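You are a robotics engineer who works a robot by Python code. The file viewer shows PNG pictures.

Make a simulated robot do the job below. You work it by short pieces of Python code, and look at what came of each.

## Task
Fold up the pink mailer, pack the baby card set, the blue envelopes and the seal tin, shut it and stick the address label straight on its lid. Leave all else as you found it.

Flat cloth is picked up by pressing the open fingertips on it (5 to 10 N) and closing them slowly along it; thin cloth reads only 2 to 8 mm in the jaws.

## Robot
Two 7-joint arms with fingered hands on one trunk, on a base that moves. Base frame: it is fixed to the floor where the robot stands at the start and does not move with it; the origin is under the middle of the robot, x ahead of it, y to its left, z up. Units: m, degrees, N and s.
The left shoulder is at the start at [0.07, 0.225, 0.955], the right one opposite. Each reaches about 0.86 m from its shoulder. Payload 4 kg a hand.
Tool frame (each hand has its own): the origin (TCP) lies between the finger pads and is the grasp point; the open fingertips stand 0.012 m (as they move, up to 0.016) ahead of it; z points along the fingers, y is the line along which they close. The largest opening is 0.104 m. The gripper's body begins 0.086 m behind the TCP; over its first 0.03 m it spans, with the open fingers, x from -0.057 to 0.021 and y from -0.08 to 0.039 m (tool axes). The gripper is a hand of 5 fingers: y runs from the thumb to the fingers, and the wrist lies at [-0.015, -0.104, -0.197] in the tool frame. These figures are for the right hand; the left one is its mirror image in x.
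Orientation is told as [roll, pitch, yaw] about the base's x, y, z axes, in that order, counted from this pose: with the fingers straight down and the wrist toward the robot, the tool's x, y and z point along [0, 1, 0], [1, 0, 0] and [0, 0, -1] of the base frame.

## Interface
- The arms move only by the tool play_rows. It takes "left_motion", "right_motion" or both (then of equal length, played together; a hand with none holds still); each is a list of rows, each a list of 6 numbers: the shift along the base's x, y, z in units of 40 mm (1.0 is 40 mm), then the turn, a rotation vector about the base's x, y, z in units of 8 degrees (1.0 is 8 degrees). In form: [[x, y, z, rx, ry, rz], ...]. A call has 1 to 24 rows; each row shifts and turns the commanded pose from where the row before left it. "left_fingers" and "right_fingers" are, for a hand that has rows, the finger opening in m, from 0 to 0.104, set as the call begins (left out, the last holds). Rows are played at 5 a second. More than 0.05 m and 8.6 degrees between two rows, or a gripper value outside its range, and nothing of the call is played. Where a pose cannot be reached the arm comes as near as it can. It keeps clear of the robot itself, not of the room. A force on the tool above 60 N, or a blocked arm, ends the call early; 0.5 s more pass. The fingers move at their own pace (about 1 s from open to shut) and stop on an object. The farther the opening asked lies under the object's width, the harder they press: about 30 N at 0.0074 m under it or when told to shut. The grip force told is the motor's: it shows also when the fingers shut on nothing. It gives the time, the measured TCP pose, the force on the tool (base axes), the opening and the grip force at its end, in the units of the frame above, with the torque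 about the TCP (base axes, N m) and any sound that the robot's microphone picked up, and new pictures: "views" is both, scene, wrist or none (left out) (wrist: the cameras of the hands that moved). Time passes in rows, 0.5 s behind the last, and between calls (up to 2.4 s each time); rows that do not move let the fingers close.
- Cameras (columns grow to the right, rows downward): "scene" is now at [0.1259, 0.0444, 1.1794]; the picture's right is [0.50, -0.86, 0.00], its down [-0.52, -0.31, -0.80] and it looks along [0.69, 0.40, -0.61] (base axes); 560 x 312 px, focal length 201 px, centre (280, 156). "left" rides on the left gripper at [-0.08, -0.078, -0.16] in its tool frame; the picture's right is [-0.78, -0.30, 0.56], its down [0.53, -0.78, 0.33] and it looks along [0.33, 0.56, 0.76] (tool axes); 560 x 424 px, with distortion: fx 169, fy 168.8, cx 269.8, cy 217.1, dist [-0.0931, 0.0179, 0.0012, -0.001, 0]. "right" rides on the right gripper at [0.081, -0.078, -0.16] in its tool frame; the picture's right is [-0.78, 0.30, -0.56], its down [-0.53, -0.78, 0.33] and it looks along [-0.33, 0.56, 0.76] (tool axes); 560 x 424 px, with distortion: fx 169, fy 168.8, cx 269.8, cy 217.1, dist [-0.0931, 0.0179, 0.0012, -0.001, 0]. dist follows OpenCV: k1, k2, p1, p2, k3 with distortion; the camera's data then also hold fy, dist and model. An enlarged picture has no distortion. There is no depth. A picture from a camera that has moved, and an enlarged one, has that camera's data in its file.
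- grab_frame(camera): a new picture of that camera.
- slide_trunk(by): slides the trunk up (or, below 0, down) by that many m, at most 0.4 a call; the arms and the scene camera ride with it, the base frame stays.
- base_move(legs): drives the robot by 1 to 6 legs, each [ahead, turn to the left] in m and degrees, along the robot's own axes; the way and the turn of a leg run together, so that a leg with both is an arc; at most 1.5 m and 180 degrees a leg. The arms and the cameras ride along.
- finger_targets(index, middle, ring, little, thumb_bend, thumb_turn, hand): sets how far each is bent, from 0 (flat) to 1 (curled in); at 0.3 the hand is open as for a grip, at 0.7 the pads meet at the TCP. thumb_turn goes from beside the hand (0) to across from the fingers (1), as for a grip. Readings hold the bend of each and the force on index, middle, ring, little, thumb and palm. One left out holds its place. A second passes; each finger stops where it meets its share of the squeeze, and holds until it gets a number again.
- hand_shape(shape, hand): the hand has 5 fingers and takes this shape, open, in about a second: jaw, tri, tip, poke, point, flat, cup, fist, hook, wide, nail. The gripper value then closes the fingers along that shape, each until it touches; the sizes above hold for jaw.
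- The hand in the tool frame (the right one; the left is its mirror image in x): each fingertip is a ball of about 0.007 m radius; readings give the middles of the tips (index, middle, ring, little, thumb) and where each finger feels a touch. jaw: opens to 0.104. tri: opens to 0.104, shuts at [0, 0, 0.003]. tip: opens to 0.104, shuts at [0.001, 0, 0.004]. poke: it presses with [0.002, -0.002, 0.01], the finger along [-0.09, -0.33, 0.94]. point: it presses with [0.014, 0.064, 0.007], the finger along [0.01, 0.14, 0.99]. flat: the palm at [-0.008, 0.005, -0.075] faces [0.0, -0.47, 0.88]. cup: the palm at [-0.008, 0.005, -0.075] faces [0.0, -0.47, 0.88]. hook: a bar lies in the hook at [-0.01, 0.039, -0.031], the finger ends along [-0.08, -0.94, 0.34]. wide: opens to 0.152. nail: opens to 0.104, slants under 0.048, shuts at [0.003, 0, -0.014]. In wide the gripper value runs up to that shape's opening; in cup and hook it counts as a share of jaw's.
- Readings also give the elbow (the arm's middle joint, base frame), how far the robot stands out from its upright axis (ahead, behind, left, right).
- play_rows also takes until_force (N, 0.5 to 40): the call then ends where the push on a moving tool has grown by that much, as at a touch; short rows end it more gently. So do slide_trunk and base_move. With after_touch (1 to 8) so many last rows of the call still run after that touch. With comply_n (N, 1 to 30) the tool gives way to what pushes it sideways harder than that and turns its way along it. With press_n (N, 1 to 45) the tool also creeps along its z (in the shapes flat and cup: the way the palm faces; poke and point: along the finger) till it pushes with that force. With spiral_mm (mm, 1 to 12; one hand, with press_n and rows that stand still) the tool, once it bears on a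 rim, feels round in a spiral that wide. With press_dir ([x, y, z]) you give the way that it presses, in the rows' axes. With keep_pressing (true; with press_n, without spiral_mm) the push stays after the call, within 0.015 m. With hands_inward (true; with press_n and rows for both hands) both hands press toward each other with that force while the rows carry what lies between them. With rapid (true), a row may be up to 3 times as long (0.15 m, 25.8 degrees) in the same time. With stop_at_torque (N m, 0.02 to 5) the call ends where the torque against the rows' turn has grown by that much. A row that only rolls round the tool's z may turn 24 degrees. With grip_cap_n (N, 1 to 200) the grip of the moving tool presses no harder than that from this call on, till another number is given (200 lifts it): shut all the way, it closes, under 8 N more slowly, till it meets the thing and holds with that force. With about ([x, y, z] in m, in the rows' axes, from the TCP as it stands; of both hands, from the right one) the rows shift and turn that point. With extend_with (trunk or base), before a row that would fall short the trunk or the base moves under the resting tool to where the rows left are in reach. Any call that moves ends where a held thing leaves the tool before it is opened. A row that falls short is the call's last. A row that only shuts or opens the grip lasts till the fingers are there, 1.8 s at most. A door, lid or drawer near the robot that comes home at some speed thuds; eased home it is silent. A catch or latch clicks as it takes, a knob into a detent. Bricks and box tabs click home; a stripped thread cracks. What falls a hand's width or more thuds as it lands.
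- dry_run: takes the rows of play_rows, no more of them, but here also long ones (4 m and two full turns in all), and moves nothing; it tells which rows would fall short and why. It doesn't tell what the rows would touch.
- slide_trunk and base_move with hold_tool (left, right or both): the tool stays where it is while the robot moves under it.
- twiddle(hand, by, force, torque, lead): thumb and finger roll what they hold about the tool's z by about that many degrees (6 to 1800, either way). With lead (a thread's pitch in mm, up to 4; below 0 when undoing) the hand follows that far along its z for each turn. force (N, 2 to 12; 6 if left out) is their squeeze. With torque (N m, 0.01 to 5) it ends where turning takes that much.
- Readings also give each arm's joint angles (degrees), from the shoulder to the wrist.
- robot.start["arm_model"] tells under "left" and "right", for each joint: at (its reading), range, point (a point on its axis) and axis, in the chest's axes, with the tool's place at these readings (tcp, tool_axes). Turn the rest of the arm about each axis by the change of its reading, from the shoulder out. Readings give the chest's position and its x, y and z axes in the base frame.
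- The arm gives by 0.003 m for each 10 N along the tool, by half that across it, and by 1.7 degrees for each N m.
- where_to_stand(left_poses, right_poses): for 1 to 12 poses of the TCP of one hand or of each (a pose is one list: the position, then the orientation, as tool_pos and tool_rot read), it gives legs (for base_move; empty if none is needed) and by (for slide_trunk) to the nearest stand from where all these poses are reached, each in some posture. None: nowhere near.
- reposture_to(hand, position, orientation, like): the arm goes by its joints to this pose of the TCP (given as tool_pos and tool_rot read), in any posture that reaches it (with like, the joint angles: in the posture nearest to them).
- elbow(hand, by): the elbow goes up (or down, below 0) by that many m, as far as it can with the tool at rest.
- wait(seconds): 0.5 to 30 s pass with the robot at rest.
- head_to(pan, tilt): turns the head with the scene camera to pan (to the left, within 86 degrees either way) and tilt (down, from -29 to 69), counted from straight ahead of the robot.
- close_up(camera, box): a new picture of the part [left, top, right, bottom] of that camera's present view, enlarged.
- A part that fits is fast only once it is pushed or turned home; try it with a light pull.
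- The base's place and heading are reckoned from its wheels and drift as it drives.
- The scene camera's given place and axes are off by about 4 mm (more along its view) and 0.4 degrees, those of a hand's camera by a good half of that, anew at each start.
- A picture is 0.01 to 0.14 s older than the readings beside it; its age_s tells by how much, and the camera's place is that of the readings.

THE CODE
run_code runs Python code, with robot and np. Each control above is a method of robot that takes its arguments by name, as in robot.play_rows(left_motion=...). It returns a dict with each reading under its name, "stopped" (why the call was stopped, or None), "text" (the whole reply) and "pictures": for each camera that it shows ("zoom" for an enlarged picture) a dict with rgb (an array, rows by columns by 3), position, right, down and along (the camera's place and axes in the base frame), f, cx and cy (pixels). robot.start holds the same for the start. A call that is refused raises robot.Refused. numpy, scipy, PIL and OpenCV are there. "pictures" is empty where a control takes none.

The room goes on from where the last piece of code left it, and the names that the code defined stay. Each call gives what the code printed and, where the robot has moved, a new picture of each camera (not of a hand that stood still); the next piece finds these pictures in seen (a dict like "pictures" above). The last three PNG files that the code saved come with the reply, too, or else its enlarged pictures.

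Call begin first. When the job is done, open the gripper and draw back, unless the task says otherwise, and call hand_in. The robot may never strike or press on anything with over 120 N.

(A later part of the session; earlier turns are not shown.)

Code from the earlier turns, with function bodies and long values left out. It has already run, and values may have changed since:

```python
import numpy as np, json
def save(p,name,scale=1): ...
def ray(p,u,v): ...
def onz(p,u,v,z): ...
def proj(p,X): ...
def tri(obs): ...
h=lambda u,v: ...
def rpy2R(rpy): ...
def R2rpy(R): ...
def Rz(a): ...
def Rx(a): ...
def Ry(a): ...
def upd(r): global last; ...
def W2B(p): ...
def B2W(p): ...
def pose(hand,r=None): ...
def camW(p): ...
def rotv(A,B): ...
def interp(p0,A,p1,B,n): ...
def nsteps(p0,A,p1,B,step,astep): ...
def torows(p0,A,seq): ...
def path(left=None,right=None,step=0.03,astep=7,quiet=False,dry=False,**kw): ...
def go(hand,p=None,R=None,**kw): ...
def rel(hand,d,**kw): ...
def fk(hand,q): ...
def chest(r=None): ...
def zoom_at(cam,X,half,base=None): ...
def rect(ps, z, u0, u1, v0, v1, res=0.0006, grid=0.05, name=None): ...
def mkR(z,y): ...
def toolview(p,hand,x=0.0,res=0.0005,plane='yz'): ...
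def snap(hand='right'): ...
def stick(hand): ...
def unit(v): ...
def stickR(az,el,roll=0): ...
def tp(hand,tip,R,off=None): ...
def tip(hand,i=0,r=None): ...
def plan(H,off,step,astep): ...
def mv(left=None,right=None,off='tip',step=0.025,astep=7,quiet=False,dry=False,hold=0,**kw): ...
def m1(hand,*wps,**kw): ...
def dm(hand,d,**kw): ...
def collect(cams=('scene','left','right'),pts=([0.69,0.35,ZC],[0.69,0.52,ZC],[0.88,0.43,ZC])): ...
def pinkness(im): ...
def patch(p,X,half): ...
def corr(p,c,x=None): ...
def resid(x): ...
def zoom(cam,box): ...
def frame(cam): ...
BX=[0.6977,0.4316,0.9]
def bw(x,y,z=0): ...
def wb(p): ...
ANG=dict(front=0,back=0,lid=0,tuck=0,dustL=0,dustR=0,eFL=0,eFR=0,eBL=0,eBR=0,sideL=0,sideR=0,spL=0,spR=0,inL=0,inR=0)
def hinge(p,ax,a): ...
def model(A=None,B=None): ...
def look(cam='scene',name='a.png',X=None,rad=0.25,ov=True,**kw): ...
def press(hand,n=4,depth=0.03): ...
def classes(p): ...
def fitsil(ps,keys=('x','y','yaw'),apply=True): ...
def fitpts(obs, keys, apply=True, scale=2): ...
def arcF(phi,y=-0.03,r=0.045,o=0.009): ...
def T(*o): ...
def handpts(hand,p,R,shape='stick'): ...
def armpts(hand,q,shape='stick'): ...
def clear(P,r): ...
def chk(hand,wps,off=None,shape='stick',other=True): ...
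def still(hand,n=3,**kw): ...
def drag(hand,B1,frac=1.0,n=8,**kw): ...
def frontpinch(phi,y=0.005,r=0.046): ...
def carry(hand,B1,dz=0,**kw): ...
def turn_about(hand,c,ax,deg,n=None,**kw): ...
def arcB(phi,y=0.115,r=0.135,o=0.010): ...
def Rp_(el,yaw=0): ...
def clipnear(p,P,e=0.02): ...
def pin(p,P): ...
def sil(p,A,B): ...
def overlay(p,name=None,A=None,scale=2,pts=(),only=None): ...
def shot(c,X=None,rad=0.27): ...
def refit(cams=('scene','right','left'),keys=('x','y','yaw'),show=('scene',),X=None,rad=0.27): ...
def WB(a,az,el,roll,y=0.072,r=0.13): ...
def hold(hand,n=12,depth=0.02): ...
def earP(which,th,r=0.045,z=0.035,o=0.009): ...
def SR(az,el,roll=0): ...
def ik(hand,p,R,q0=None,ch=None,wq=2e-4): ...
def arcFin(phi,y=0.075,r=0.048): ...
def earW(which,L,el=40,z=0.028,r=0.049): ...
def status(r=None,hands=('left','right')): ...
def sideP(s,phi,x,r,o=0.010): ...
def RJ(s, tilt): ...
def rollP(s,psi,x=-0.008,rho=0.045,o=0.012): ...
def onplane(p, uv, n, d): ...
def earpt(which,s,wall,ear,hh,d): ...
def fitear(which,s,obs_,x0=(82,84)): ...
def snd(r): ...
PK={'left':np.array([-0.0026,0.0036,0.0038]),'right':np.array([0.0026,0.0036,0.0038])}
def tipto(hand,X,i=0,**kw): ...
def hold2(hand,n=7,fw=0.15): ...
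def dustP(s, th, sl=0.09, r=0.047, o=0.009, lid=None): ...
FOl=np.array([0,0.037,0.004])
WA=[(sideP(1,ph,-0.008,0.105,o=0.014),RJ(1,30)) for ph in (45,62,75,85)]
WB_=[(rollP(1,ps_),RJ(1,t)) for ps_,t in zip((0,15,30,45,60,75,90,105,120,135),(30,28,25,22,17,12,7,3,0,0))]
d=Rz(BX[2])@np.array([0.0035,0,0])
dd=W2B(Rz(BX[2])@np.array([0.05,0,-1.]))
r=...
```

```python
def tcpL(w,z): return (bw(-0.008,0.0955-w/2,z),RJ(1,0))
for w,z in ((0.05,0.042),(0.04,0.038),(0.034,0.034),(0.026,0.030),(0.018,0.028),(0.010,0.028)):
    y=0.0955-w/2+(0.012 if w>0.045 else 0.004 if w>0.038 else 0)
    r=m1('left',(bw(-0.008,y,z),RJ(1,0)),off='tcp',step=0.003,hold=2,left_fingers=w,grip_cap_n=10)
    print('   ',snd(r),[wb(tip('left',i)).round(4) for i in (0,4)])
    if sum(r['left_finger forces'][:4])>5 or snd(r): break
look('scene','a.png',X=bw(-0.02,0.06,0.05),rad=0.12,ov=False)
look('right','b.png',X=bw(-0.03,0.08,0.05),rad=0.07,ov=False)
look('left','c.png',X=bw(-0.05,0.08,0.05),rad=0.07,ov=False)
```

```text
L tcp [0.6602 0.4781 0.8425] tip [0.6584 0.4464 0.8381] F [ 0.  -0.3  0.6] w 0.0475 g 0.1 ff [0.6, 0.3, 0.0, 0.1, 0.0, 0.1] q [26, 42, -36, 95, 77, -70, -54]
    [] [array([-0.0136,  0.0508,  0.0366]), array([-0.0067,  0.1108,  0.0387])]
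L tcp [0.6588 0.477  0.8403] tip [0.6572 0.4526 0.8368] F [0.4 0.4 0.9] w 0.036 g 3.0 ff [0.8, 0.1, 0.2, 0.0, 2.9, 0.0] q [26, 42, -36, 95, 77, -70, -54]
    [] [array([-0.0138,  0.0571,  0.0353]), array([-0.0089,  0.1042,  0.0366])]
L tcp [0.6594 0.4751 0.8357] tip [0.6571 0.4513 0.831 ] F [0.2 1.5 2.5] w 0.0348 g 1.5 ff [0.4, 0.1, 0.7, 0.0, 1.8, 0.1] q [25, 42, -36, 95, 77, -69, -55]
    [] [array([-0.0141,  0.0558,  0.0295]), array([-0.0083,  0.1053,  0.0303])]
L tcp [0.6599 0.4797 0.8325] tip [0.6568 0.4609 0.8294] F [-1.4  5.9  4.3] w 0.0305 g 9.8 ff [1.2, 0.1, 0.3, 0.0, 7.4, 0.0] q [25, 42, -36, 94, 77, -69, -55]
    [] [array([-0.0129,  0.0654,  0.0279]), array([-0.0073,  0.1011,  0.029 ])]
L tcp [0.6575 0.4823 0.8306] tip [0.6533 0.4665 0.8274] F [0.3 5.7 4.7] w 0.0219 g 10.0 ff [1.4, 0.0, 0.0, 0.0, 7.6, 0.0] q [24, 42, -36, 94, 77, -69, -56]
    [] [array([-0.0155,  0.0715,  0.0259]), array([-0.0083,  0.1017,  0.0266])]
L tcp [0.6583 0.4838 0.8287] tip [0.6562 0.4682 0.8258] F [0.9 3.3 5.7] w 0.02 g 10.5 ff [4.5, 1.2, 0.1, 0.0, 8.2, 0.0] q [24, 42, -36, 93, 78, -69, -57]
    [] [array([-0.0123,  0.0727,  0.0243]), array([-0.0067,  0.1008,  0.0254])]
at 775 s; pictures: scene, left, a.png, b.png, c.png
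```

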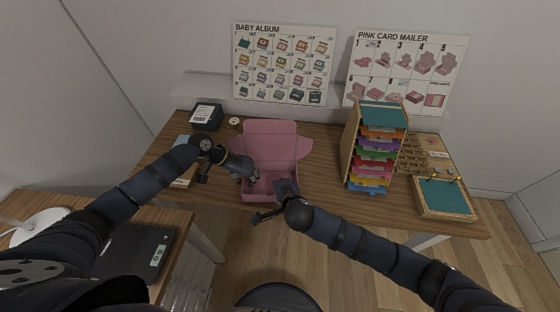

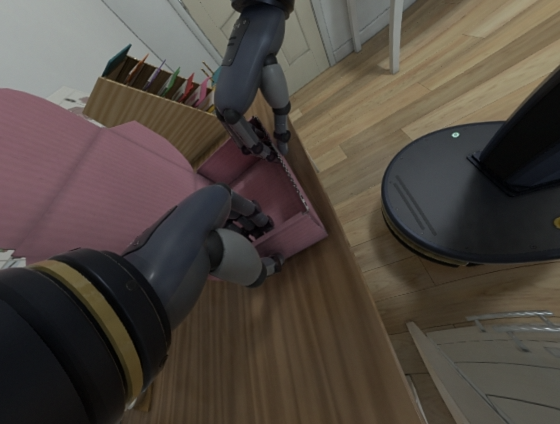

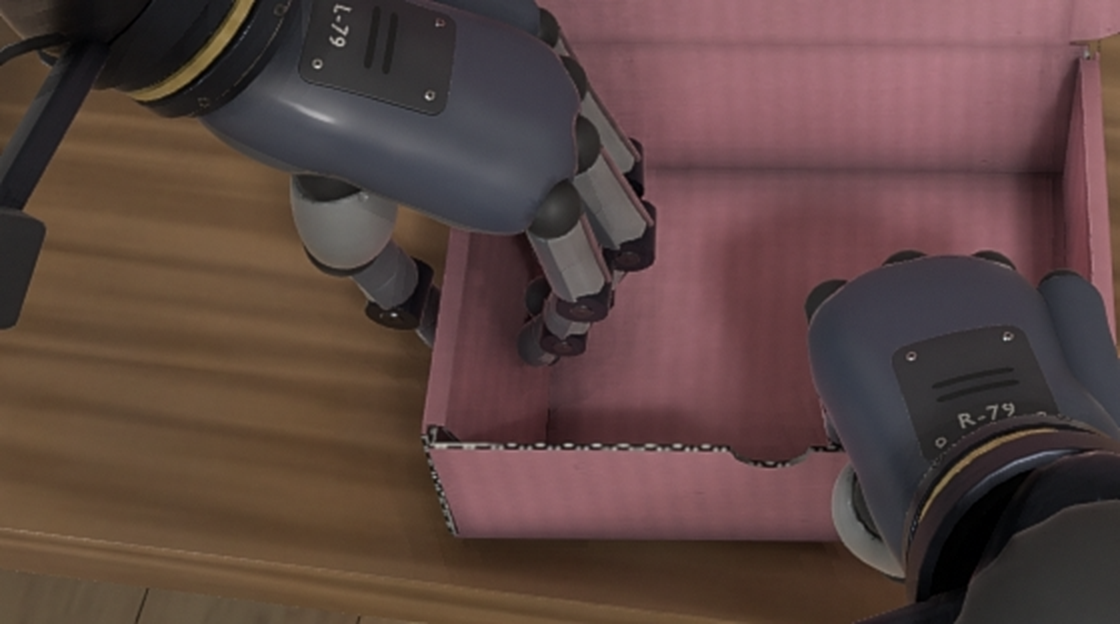

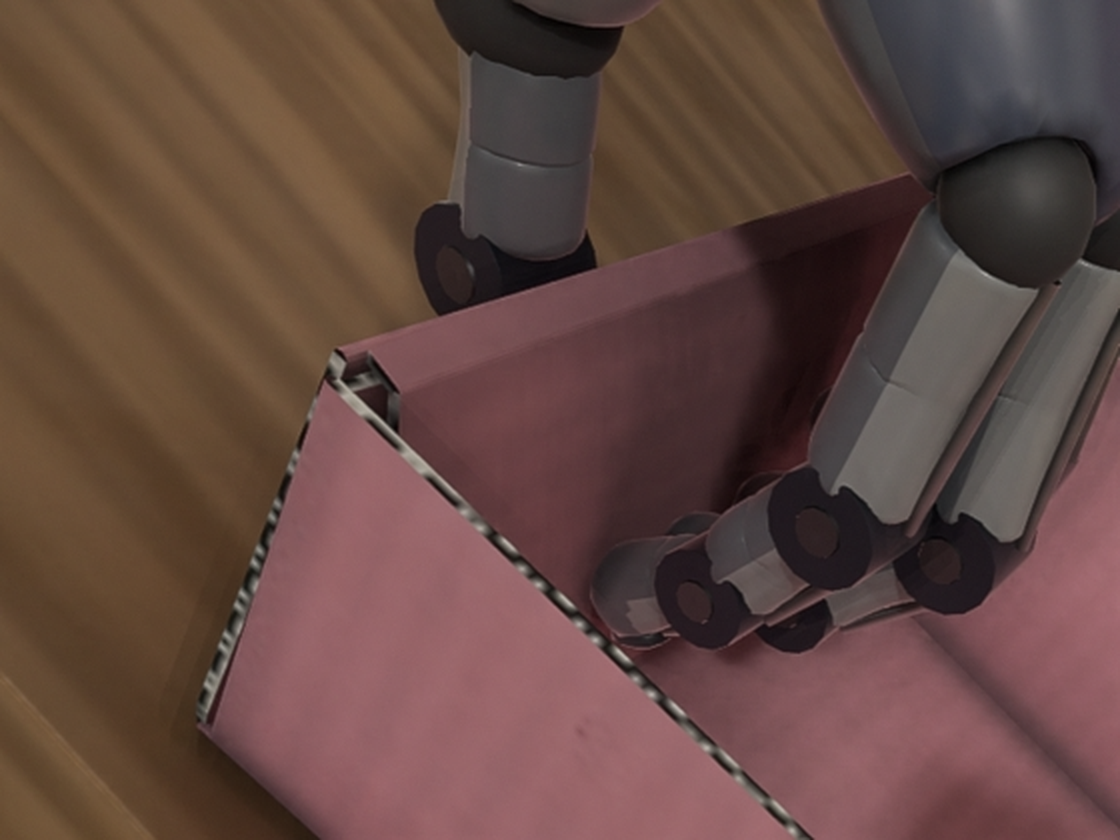

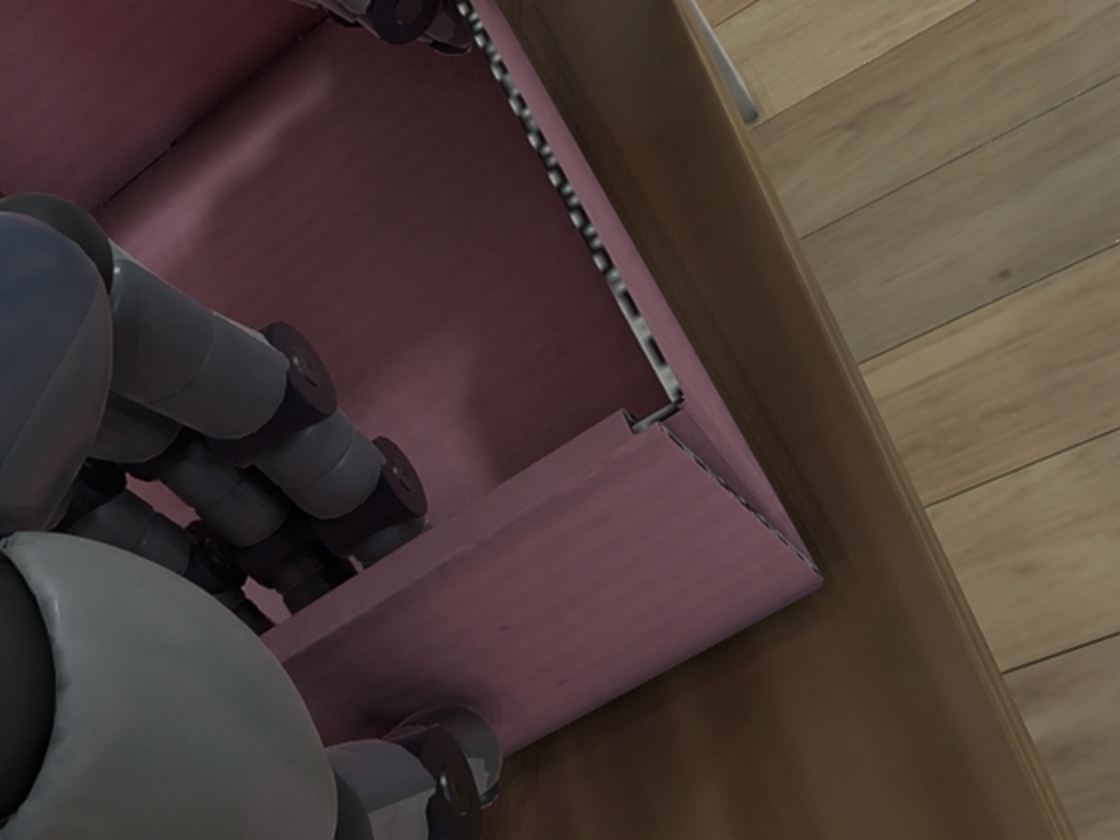

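```python
for cap,y in ((15,0.089),(20,0.0915),(25,0.0915)):
    r=m1('left',(bw(-0.008,y,0.029),RJ(1,0)),off='tcp',step=0.002,hold=5,left_fingers=0.0,grip_cap_n=cap)
    print('   ',snd(r),[wb(tip('left',i)).round(4) for i in (0,4)])
    if snd(r): break
look('scene','a.png',X=bw(-0.02,0.06,0.05),rad=0.12,ov=False)
look('right','b.png',X=bw(-0.03,0.08,0.05),rad=0.07,ov=False)
```

```text
L tcp [0.6578 0.4847 0.8301] tip [0.6557 0.4691 0.8271] F [1.7 0.8 1.5] w 0.0184 g 15.4 ff [7.1, 2.7, 0.9, 0.0, 11.3, 0.0] q [24, 42, -36, 94, 78, -69, -56]
    [] [array([-0.0127,  0.0736,  0.0256]), array([-0.0076,  0.1009,  0.0269])]
L tcp [0.6578 0.4892 0.8303] tip [0.6545 0.479  0.8272] F [0.5 2.8 0.3] w 0.01 g 19.7 ff [6.5, 3.4, 0.2, 0.4, 14.0, 0.0] q [24, 43, -36, 94, 78, -69, -57]
    [] [array([-0.0124,  0.0836,  0.0257]), array([-0.0078,  0.1007,  0.0279])]
L tcp [0.6581 0.488  0.83  ] tip [0.6535 0.4786 0.8269] F [1.2 4.2 0.2] w 0.0083 g 24.6 ff [8.6, 4.5, 1.5, 1.5, 20.4, 0.0] q [24, 43, -36, 94, 78, -69, -57]
    [] [array([-0.0134,  0.0834,  0.0254]), array([-0.0076,  0.0996,  0.0276])]
at 780 s; pictures: scene, left, a.png, b.png
```

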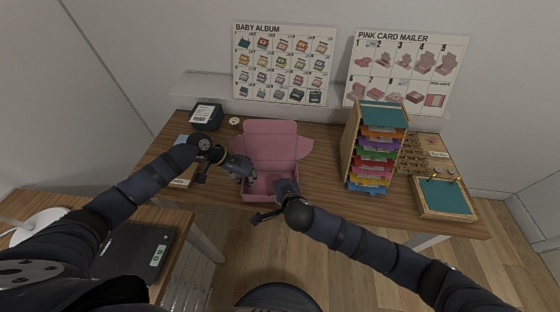

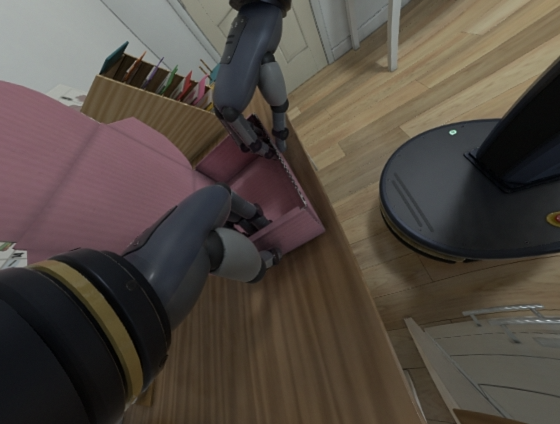

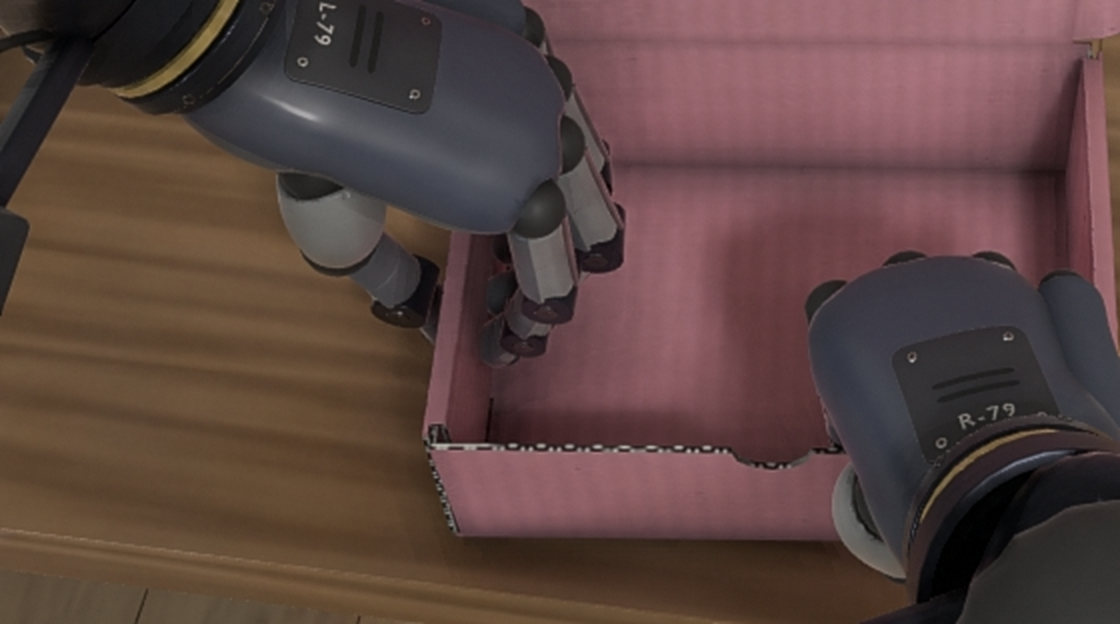

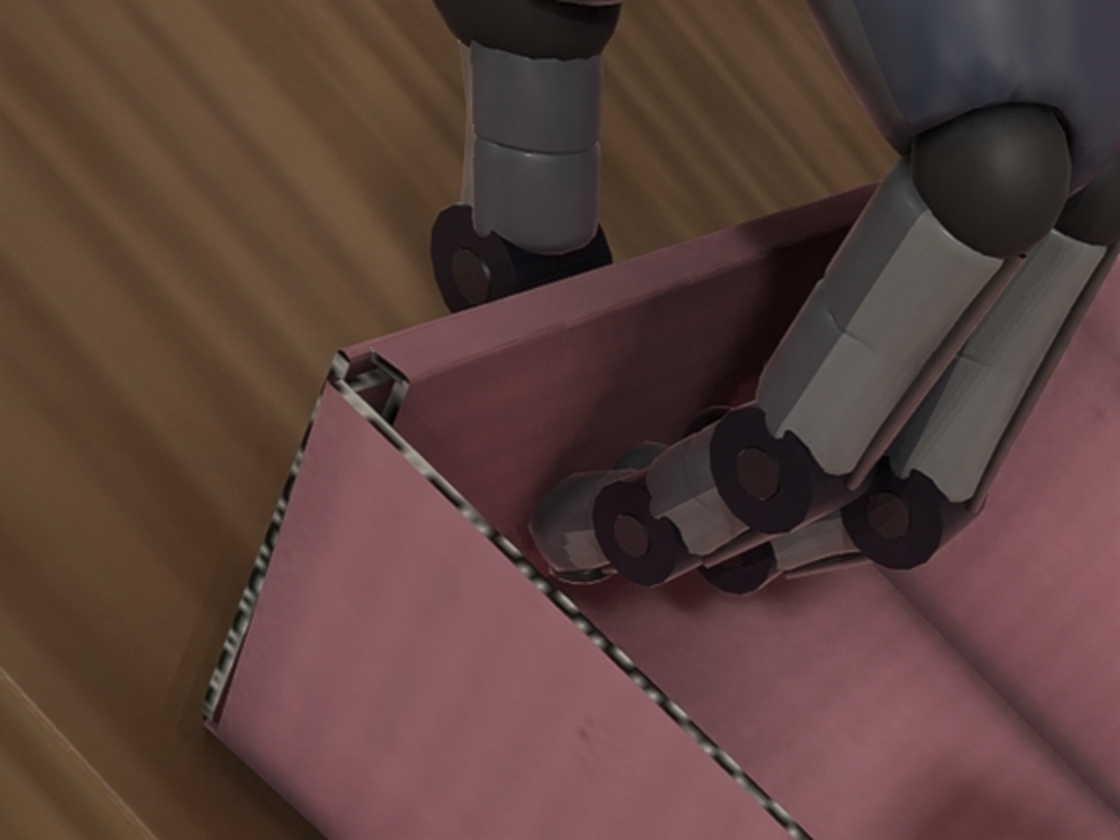

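```python
r=dm('right',[0,0,0.005],step=0.002,hold=1);print(snd(r))
r=still('left',5,left_fingers=0.0,grip_cap_n=8);print(snd(r))
r=still('right',5,right_fingers=0.04);print(snd(r))
r=dm('right',[-0.003,0,0.065],step=0.012)
r=dm('right',[-0.02,0.0,0.01],step=0.012)
r=upd(robot.hand_shape(shape='poke',hand='right'));print(r['right_fingertips'],snd(r))
ANG.update(spL=80,inL=100,front=88)
ps=refit(keys=('x','y','yaw'),show=('scene',),X=bw(0.0,0.03,0.05),rad=0.2)
X=bw(-0.06,0.09,0.045)
zR=look('right','b.png',X=X,rad=0.04,ov=False)
zL=look('left','c.png',X=X,rad=0.04,ov=False)
```

```text
R tcp [0.6189 0.3548 0.8334] tip [0.6242 0.3619 0.8318] F [ 0.5 -2.2  2.5] w 0.0 g 25.5 ff [10.3, 12.2, 0.8, 0.0, 23.4, 0.0] q [30, 16, -73, 106, -4, -71, 56]
[]
L tcp [0.6576 0.4879 0.83  ] tip [0.6535 0.4778 0.8258] F [0.4 3.3 0.8] w 0.0076 g 8.0 ff [1.3, 0.7, 0.3, 0.8, 5.6, 0.1] q [24, 43, -36, 94, 78, -69, -57]
[]
R tcp [0.6184 0.356  0.8338] tip [0.6415 0.3722 0.8348] F [ 0.1 -0.6  0.4] w 0.0404 g 0.0 ff [0.1, 0.1, 0.1, 0.1, 0.0, 0.0] q [30, 16, -73, 106, -5, -71, 56]
[]
R tcp [0.6164 0.3559 0.8986] tip [0.6387 0.3716 0.8994] F [0.1 0.5 0.1] w 0.0404 g 0.1 ff [0.0, 0.0, 0.1, 0.0, 0.0, 0.0] q [34, 15, -70, 115, 1, -81, 54]
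R tcp [0.597  0.3555 0.9082] tip [0.6193 0.3711 0.909 ] F [0.8 1.6 0.4] w 0.0404 g 0.2 ff [0.0, 0.1, 0.0, 0.0, 0.0, 0.1] q [33, 15, -71, 119, -1, -85, 54]
[[0.002, 0.0064, 0.0052], [-0.0089, -0.0038, -0.0419], [-0.0251, -0.0071, -0.0503], [-0.0391, -0.0092, -0.0532], [0.0119, 0.0007, -0.0383]] []
fit [0.6822 0.3971 8.54  ] {} 6733.0
at 789 s; pictures: scene, right, a.png, b.png, c.png
```

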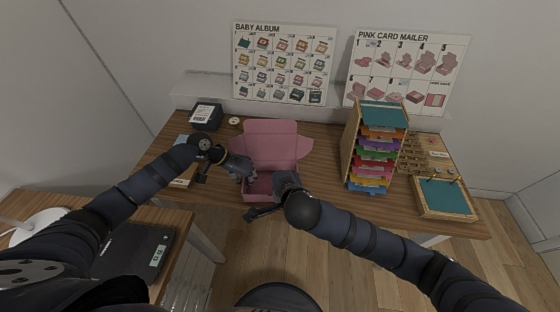

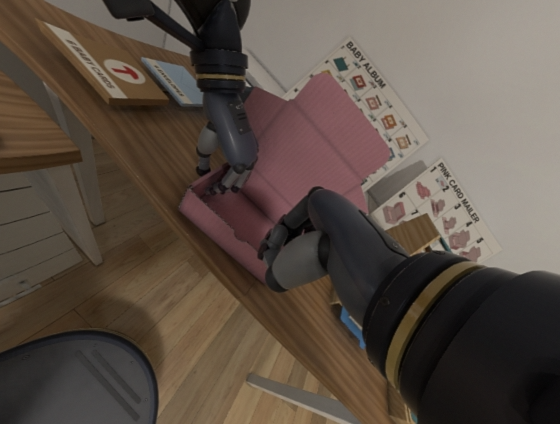

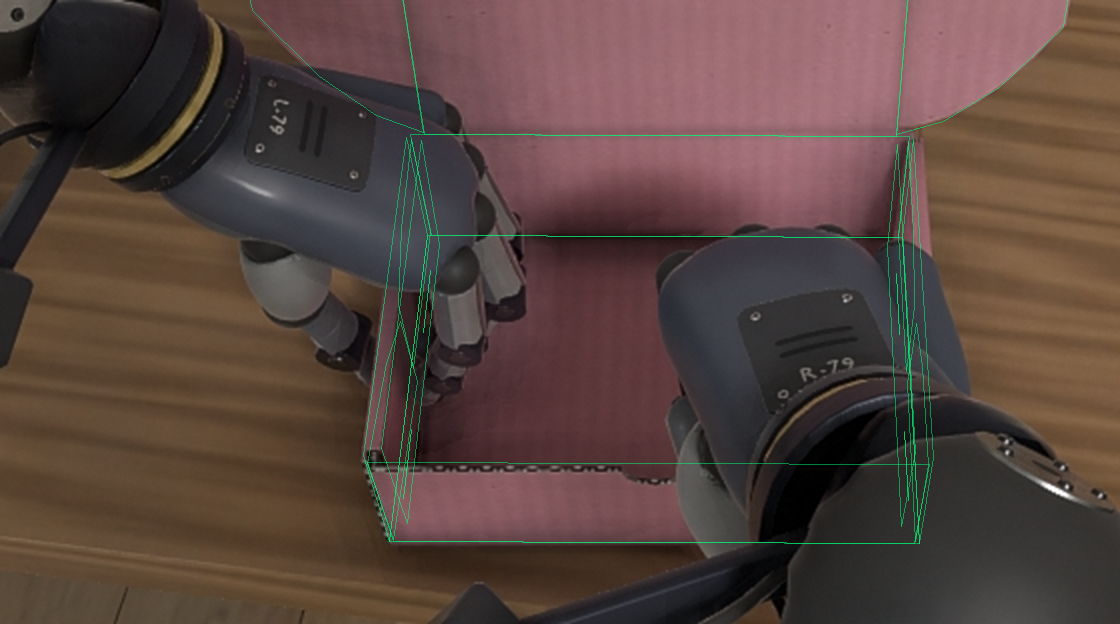

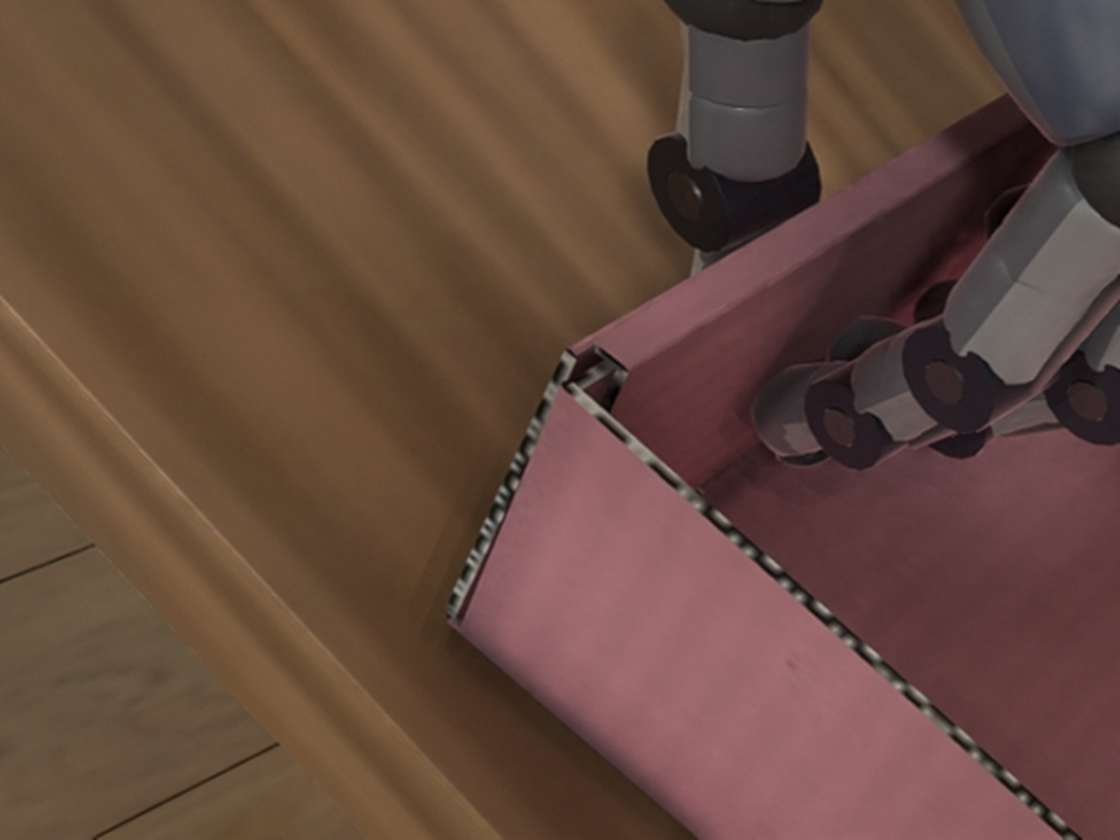

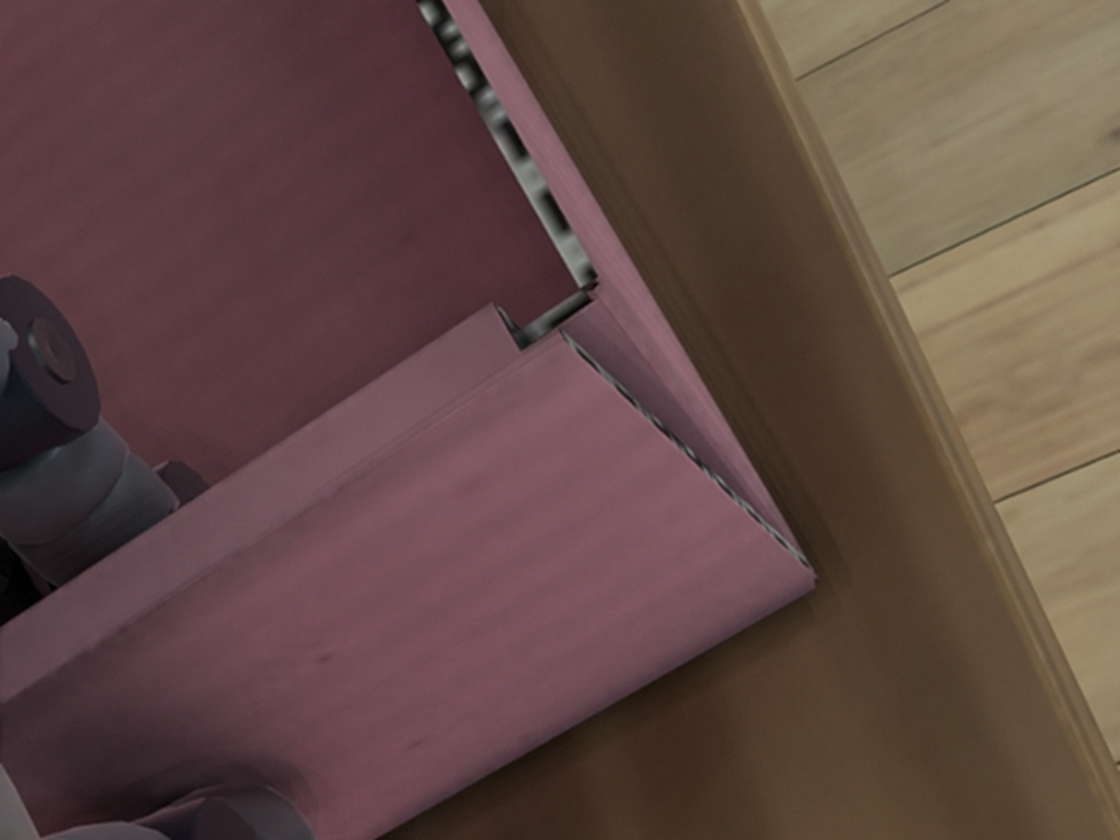

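```python
pts_={'spine_out':((597,347),(524,349)),'spine_in':((627,370),(494,304)),'side_top':((567,350),(560,331)),'side_bot':((450,618),(815,575))}
PP={}
for k,(a,b) in pts_.items():
    X,e=T((zR,*a),(zL,*b)); PP[k]=X; print(k,wb(X).round(4),np.round(e,4))
sp=wb(PP['spine_in'])
tg=bw(sp[0]+0.011,sp[1]+0.001,sp[2]+0.007)
Rr=Rp_(62,BX[2]+18)
chk('right',[(tg+[0,0,0.03],Rr),(tg,Rr)],off=PK['right'],shape='x')
r=m1('right',(tg+[-0.02,-0.04,0.045],Rr),(tg+[0,0,0.012],Rr),off=PK['right'],step=0.015,hold=2)
r=tipto('right',tg+[0,0,0.007],step=0.003,hold=2);print(wb(tip('right',0)).round(4),wb(tg).round(4))
zR=look('right','b.png',X=PP['spine_in'],rad=0.06,ov=False)
zL=look('left','c.png',X=PP['spine_in'],rad=0.06,ov=False)
```

```text
spine_out [-0.0636  0.0928  0.0635] [0.0006 0.0006]
spine_in [-0.0635  0.0886  0.0641] [0.0005 0.0005]
side_top [-0.067   0.094   0.0642] [0.0002 0.0002]
side_bot [-0.0663  0.0934  0.0004] [0.0007 0.0007]
[0.617 0.478 0.903] [32, 3, -81, 102, -24, -69, 64] err 0.000 0.0 {} other 0.051
[0.617 0.478 0.873] [30, 3, -82, 98, -27, -65, 67] err 0.000 0.0 {} other 0.039
R tcp [0.6119 0.4742 0.8857] tip [0.6123 0.477  0.8837] F [0.5 0.1 0.2] w 0.0001 g 0.0 ff [0.1, 0.0, 0.1, 0.0, 0.0, 0.1] q [30, 3, -81, 100, -26, -67, 65]
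R tcp [0.6172 0.4753 0.8826] tip [0.6176 0.4781 0.8806] F [-1.7 -0.5  1.5] w 0.0001 g 0.0 ff [0.0, 0.0, 0.0, 0.0, 0.1, 0.0] q [30, 2, -81, 98, -26, -66, 66]
[-0.0519  0.0897  0.0791] [-0.0525  0.0896  0.0711]
at 793 s; pictures: scene, right, b.png, c.png
```

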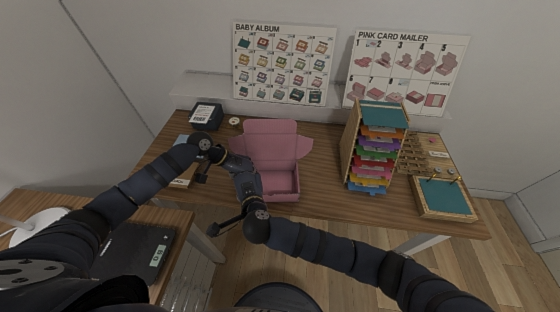

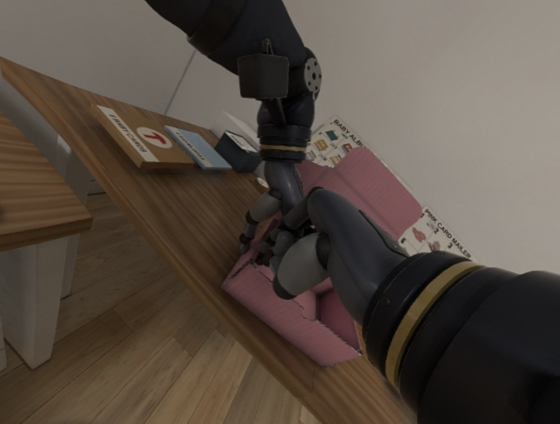

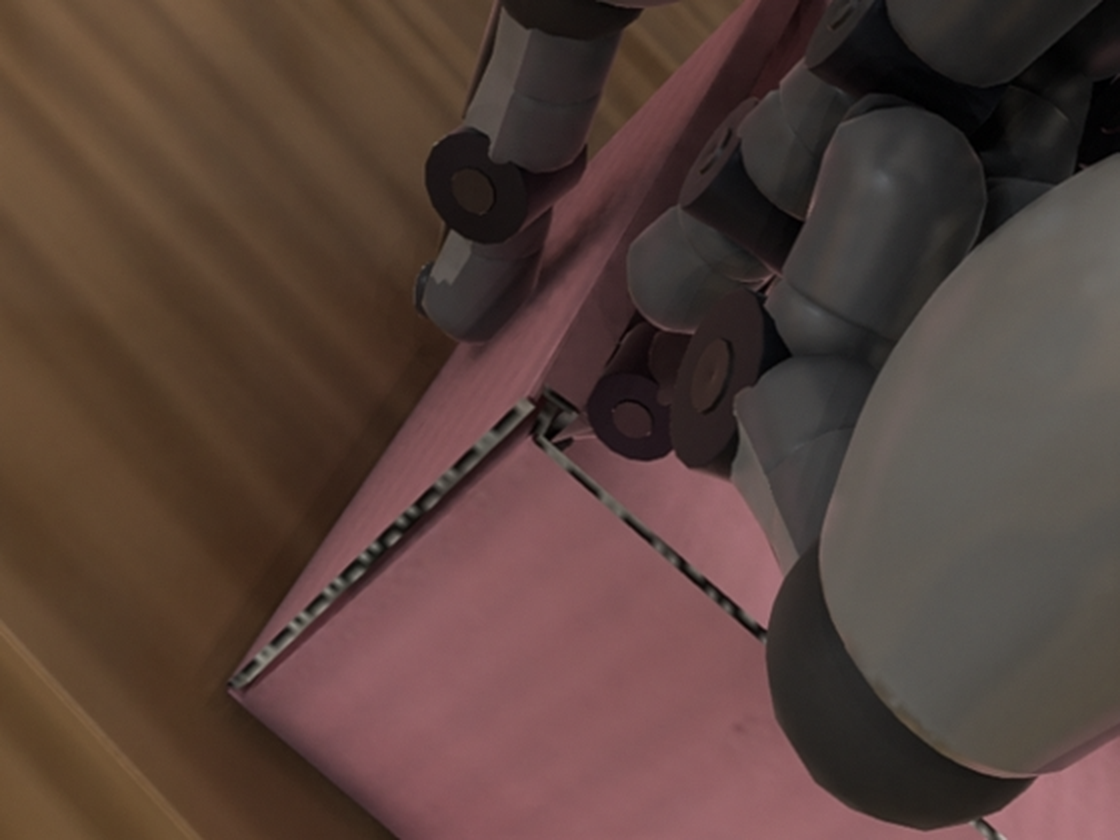

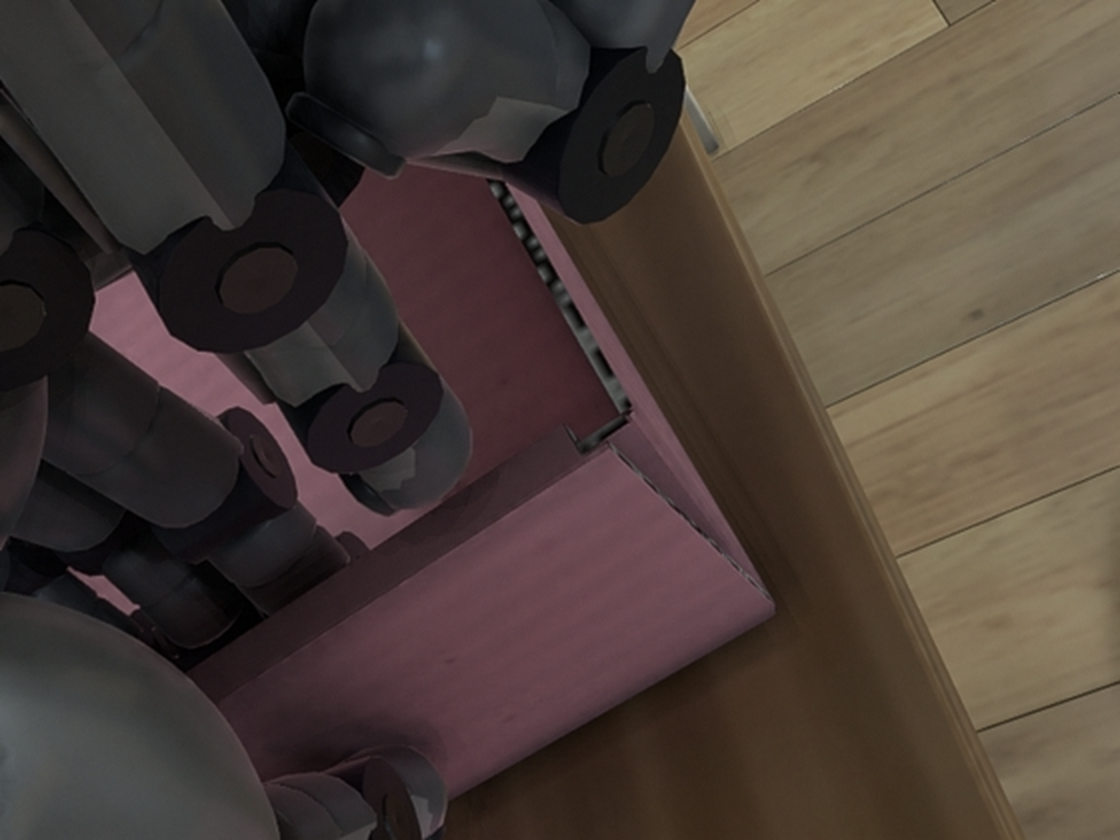

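```python
r=dm('right',[0,0,-0.013],step=0.002,until_force=2.5);print(wb(tip('right',0)).round(4),r['right_touch'][0],snd(r))
r=still('left',4,left_fingers=0.0,grip_cap_n=5);print(snd(r))
for n in (10,16,22):
    r=still('right',10,press_n=n,press_dir=[0,0,-1],keep_pressing=True);print(snd(r),wb(tip('right',0)).round(4),r['right_touch'][0],r['left_finger forces'])
    if snd(r): break
zR=look('right','b.png',X=PP['spine_in'],rad=0.05,ov=False)
zL=look('left','c.png',X=PP['spine_in'],rad=0.05,ov=False)
```

```text
R tcp [0.6172 0.4744 0.8792] tip [0.6176 0.4773 0.8772] F [-2.  -1.   0.3] w 0.0001 g 0.1 ff [0.1, 0.0, 0.1, 0.0, 0.0, 0.1] q [30, 3, -81, 98, -27, -65, 66]
  >> stopped in row 4 (right hand): the force on the tool changed by as much as was asked (hand on the other arm); the commanded pose now lies on the row's line, as far along as the tool got ["stopped in row 4 (right hand): the force on the tool changed by as much as was asked (hand on the other arm); the commanded pose now lies on the row's line, as far along as the tool got"]
[-0.052   0.0888  0.0757] None []
L tcp [0.6572 0.4865 0.8293] tip [0.6526 0.4775 0.8257] F [ 1.5 -0.9  0.6] w 0.0051 g 5.1 ff [2.0, 1.6, 0.0, 1.2, 4.5, 0.1] q [24, 42, -36, 94, 78, -69, -57]
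[]
R tcp [0.616  0.4764 0.8727] tip [0.6173 0.4787 0.8705] F [-2.7 -0.2  7.1] w 0.0001 g 0.1 ff [8.8, 0.1, 0.0, 0.0, 0.0, 0.0] q [29, 3, -81, 97, -28, -64, 67]
  >> None ['heard: click, click']
['heard: click, click'] [-0.0521  0.0903  0.069 ] [0.0024, -0.0009, 0.0083] [1.9, 1.3, 0.1, 0.7, 4.5, 0.0]
at 797 s; pictures: scene, right, b.png, c.png
```

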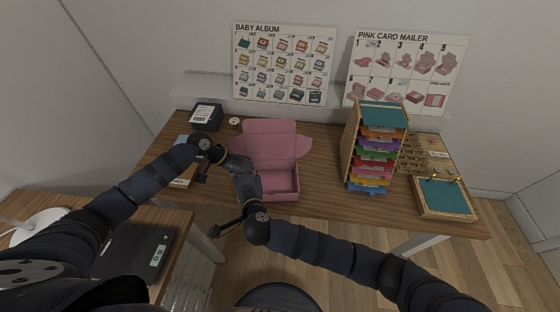

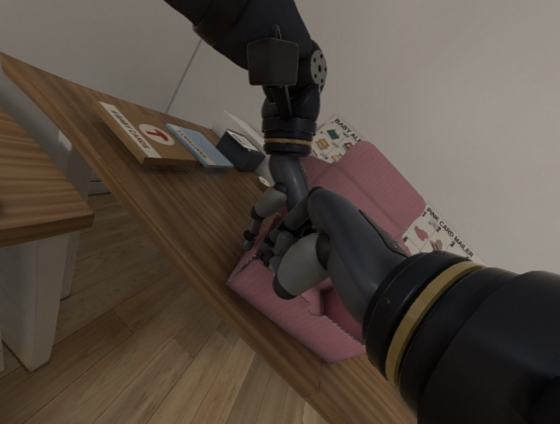

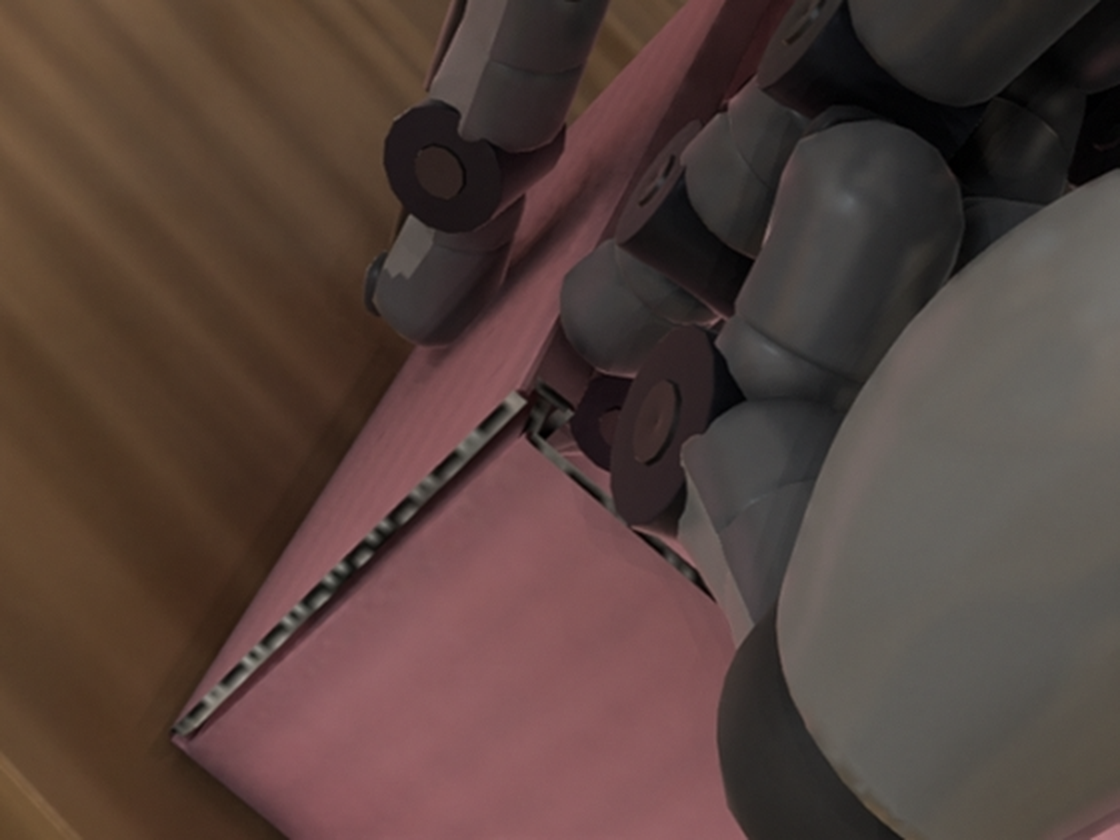

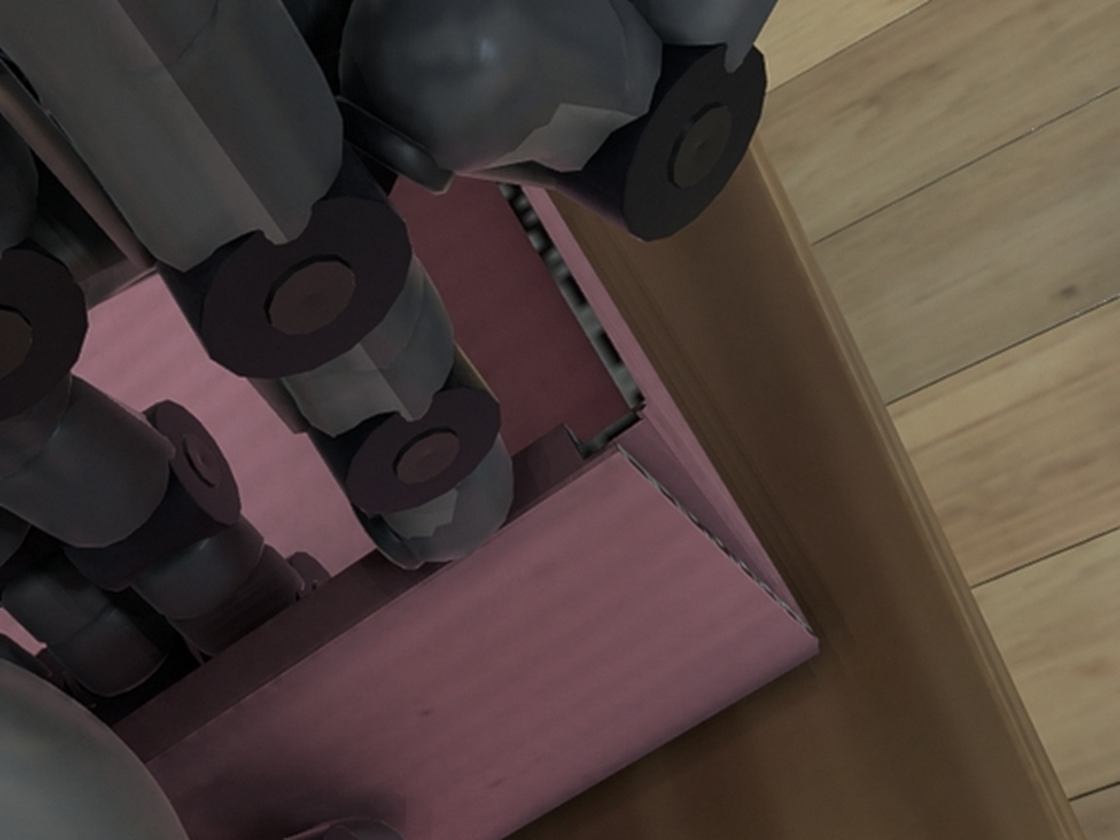

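```python
r=dm('right',[0,0,0.012],step=0.003)
r=dm('right',[-0.03,-0.13,0.05],step=0.02)
r=dm('right',[0.0,-0.10,0.01],step=0.025)
r=still('left',5,left_fingers=0.035);print(snd(r))
r=dm('left',[0,0,0.07],step=0.012)
r=dm('left',[-0.0,0.08,0.02],step=0.02,hold=1)
ANG.update(spL=90,inL=90,sideL=90,eFL=90,eBL=90,front=88)
ps=refit(keys=('x','y','yaw','lid','back'),show=('scene','right'),X=bw(0.0,0.0,0.07),rad=0.22)
```

```text
R tcp [0.6168 0.4756 0.8793] tip [0.6146 0.4776 0.8763] F [-2.2 -0.1 -0.8] w 0.0001 g 0.0 ff [0.0, 0.1, 0.0, 0.0, 0.1, 0.0] q [29, 2, -81, 98, -27, -65, 66]
R tcp [0.5873 0.346  0.9294] tip [0.5877 0.3494 0.9264] F [-0.6  0.5  0. ] w 0.0001 g 0.1 ff [0.0, 0.0, 0.0, 0.0, 0.0, 0.1] q [28, 25, -77, 126, -21, -70, 61]
R tcp [0.5875 0.2461 0.9406] tip [0.5878 0.2495 0.9376] F [1.  0.2 0.1] w 0.0001 g 0.0 ff [0.1, 0.0, 0.1, 0.0, 0.0, 0.0] q [28, 46, -73, 136, -17, -60, 65]
L tcp [0.6576 0.4869 0.8301] tip [0.6553 0.4612 0.8262] F [-0.2 -0.   0.3] w 0.0334 g 0.0 ff [0.0, 0.0, 0.0, 0.0, 0.1, 0.0] q [24, 43, -36, 94, 78, -69, -56]
[]
L tcp [0.6568 0.4879 0.9012] tip [0.6546 0.4623 0.8973] F [-0.3  0.1 -0.4] w 0.0334 g 0.0 ff [0.1, 0.0, 0.0, 0.0, 0.0, 0.0] q [28, 46, -33, 102, 81, -75, -49]
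L tcp [0.6569 0.5675 0.9223] tip [0.6547 0.5418 0.9185] F [ 0.6 -0.4  0.3] w 0.0334 g 0.1 ff [0.0, 0.0, 0.1, 0.0, 0.0, 0.1] q [26, 55, -27, 99, 91, -78, -58]
fit [ 0.6864  0.3978 11.544 ] {'lid': np.float64(-4.1), 'back': np.float64(89.0)} 6494.0
at 808 s; pictures: scene, right, left, a.png, b.png
```

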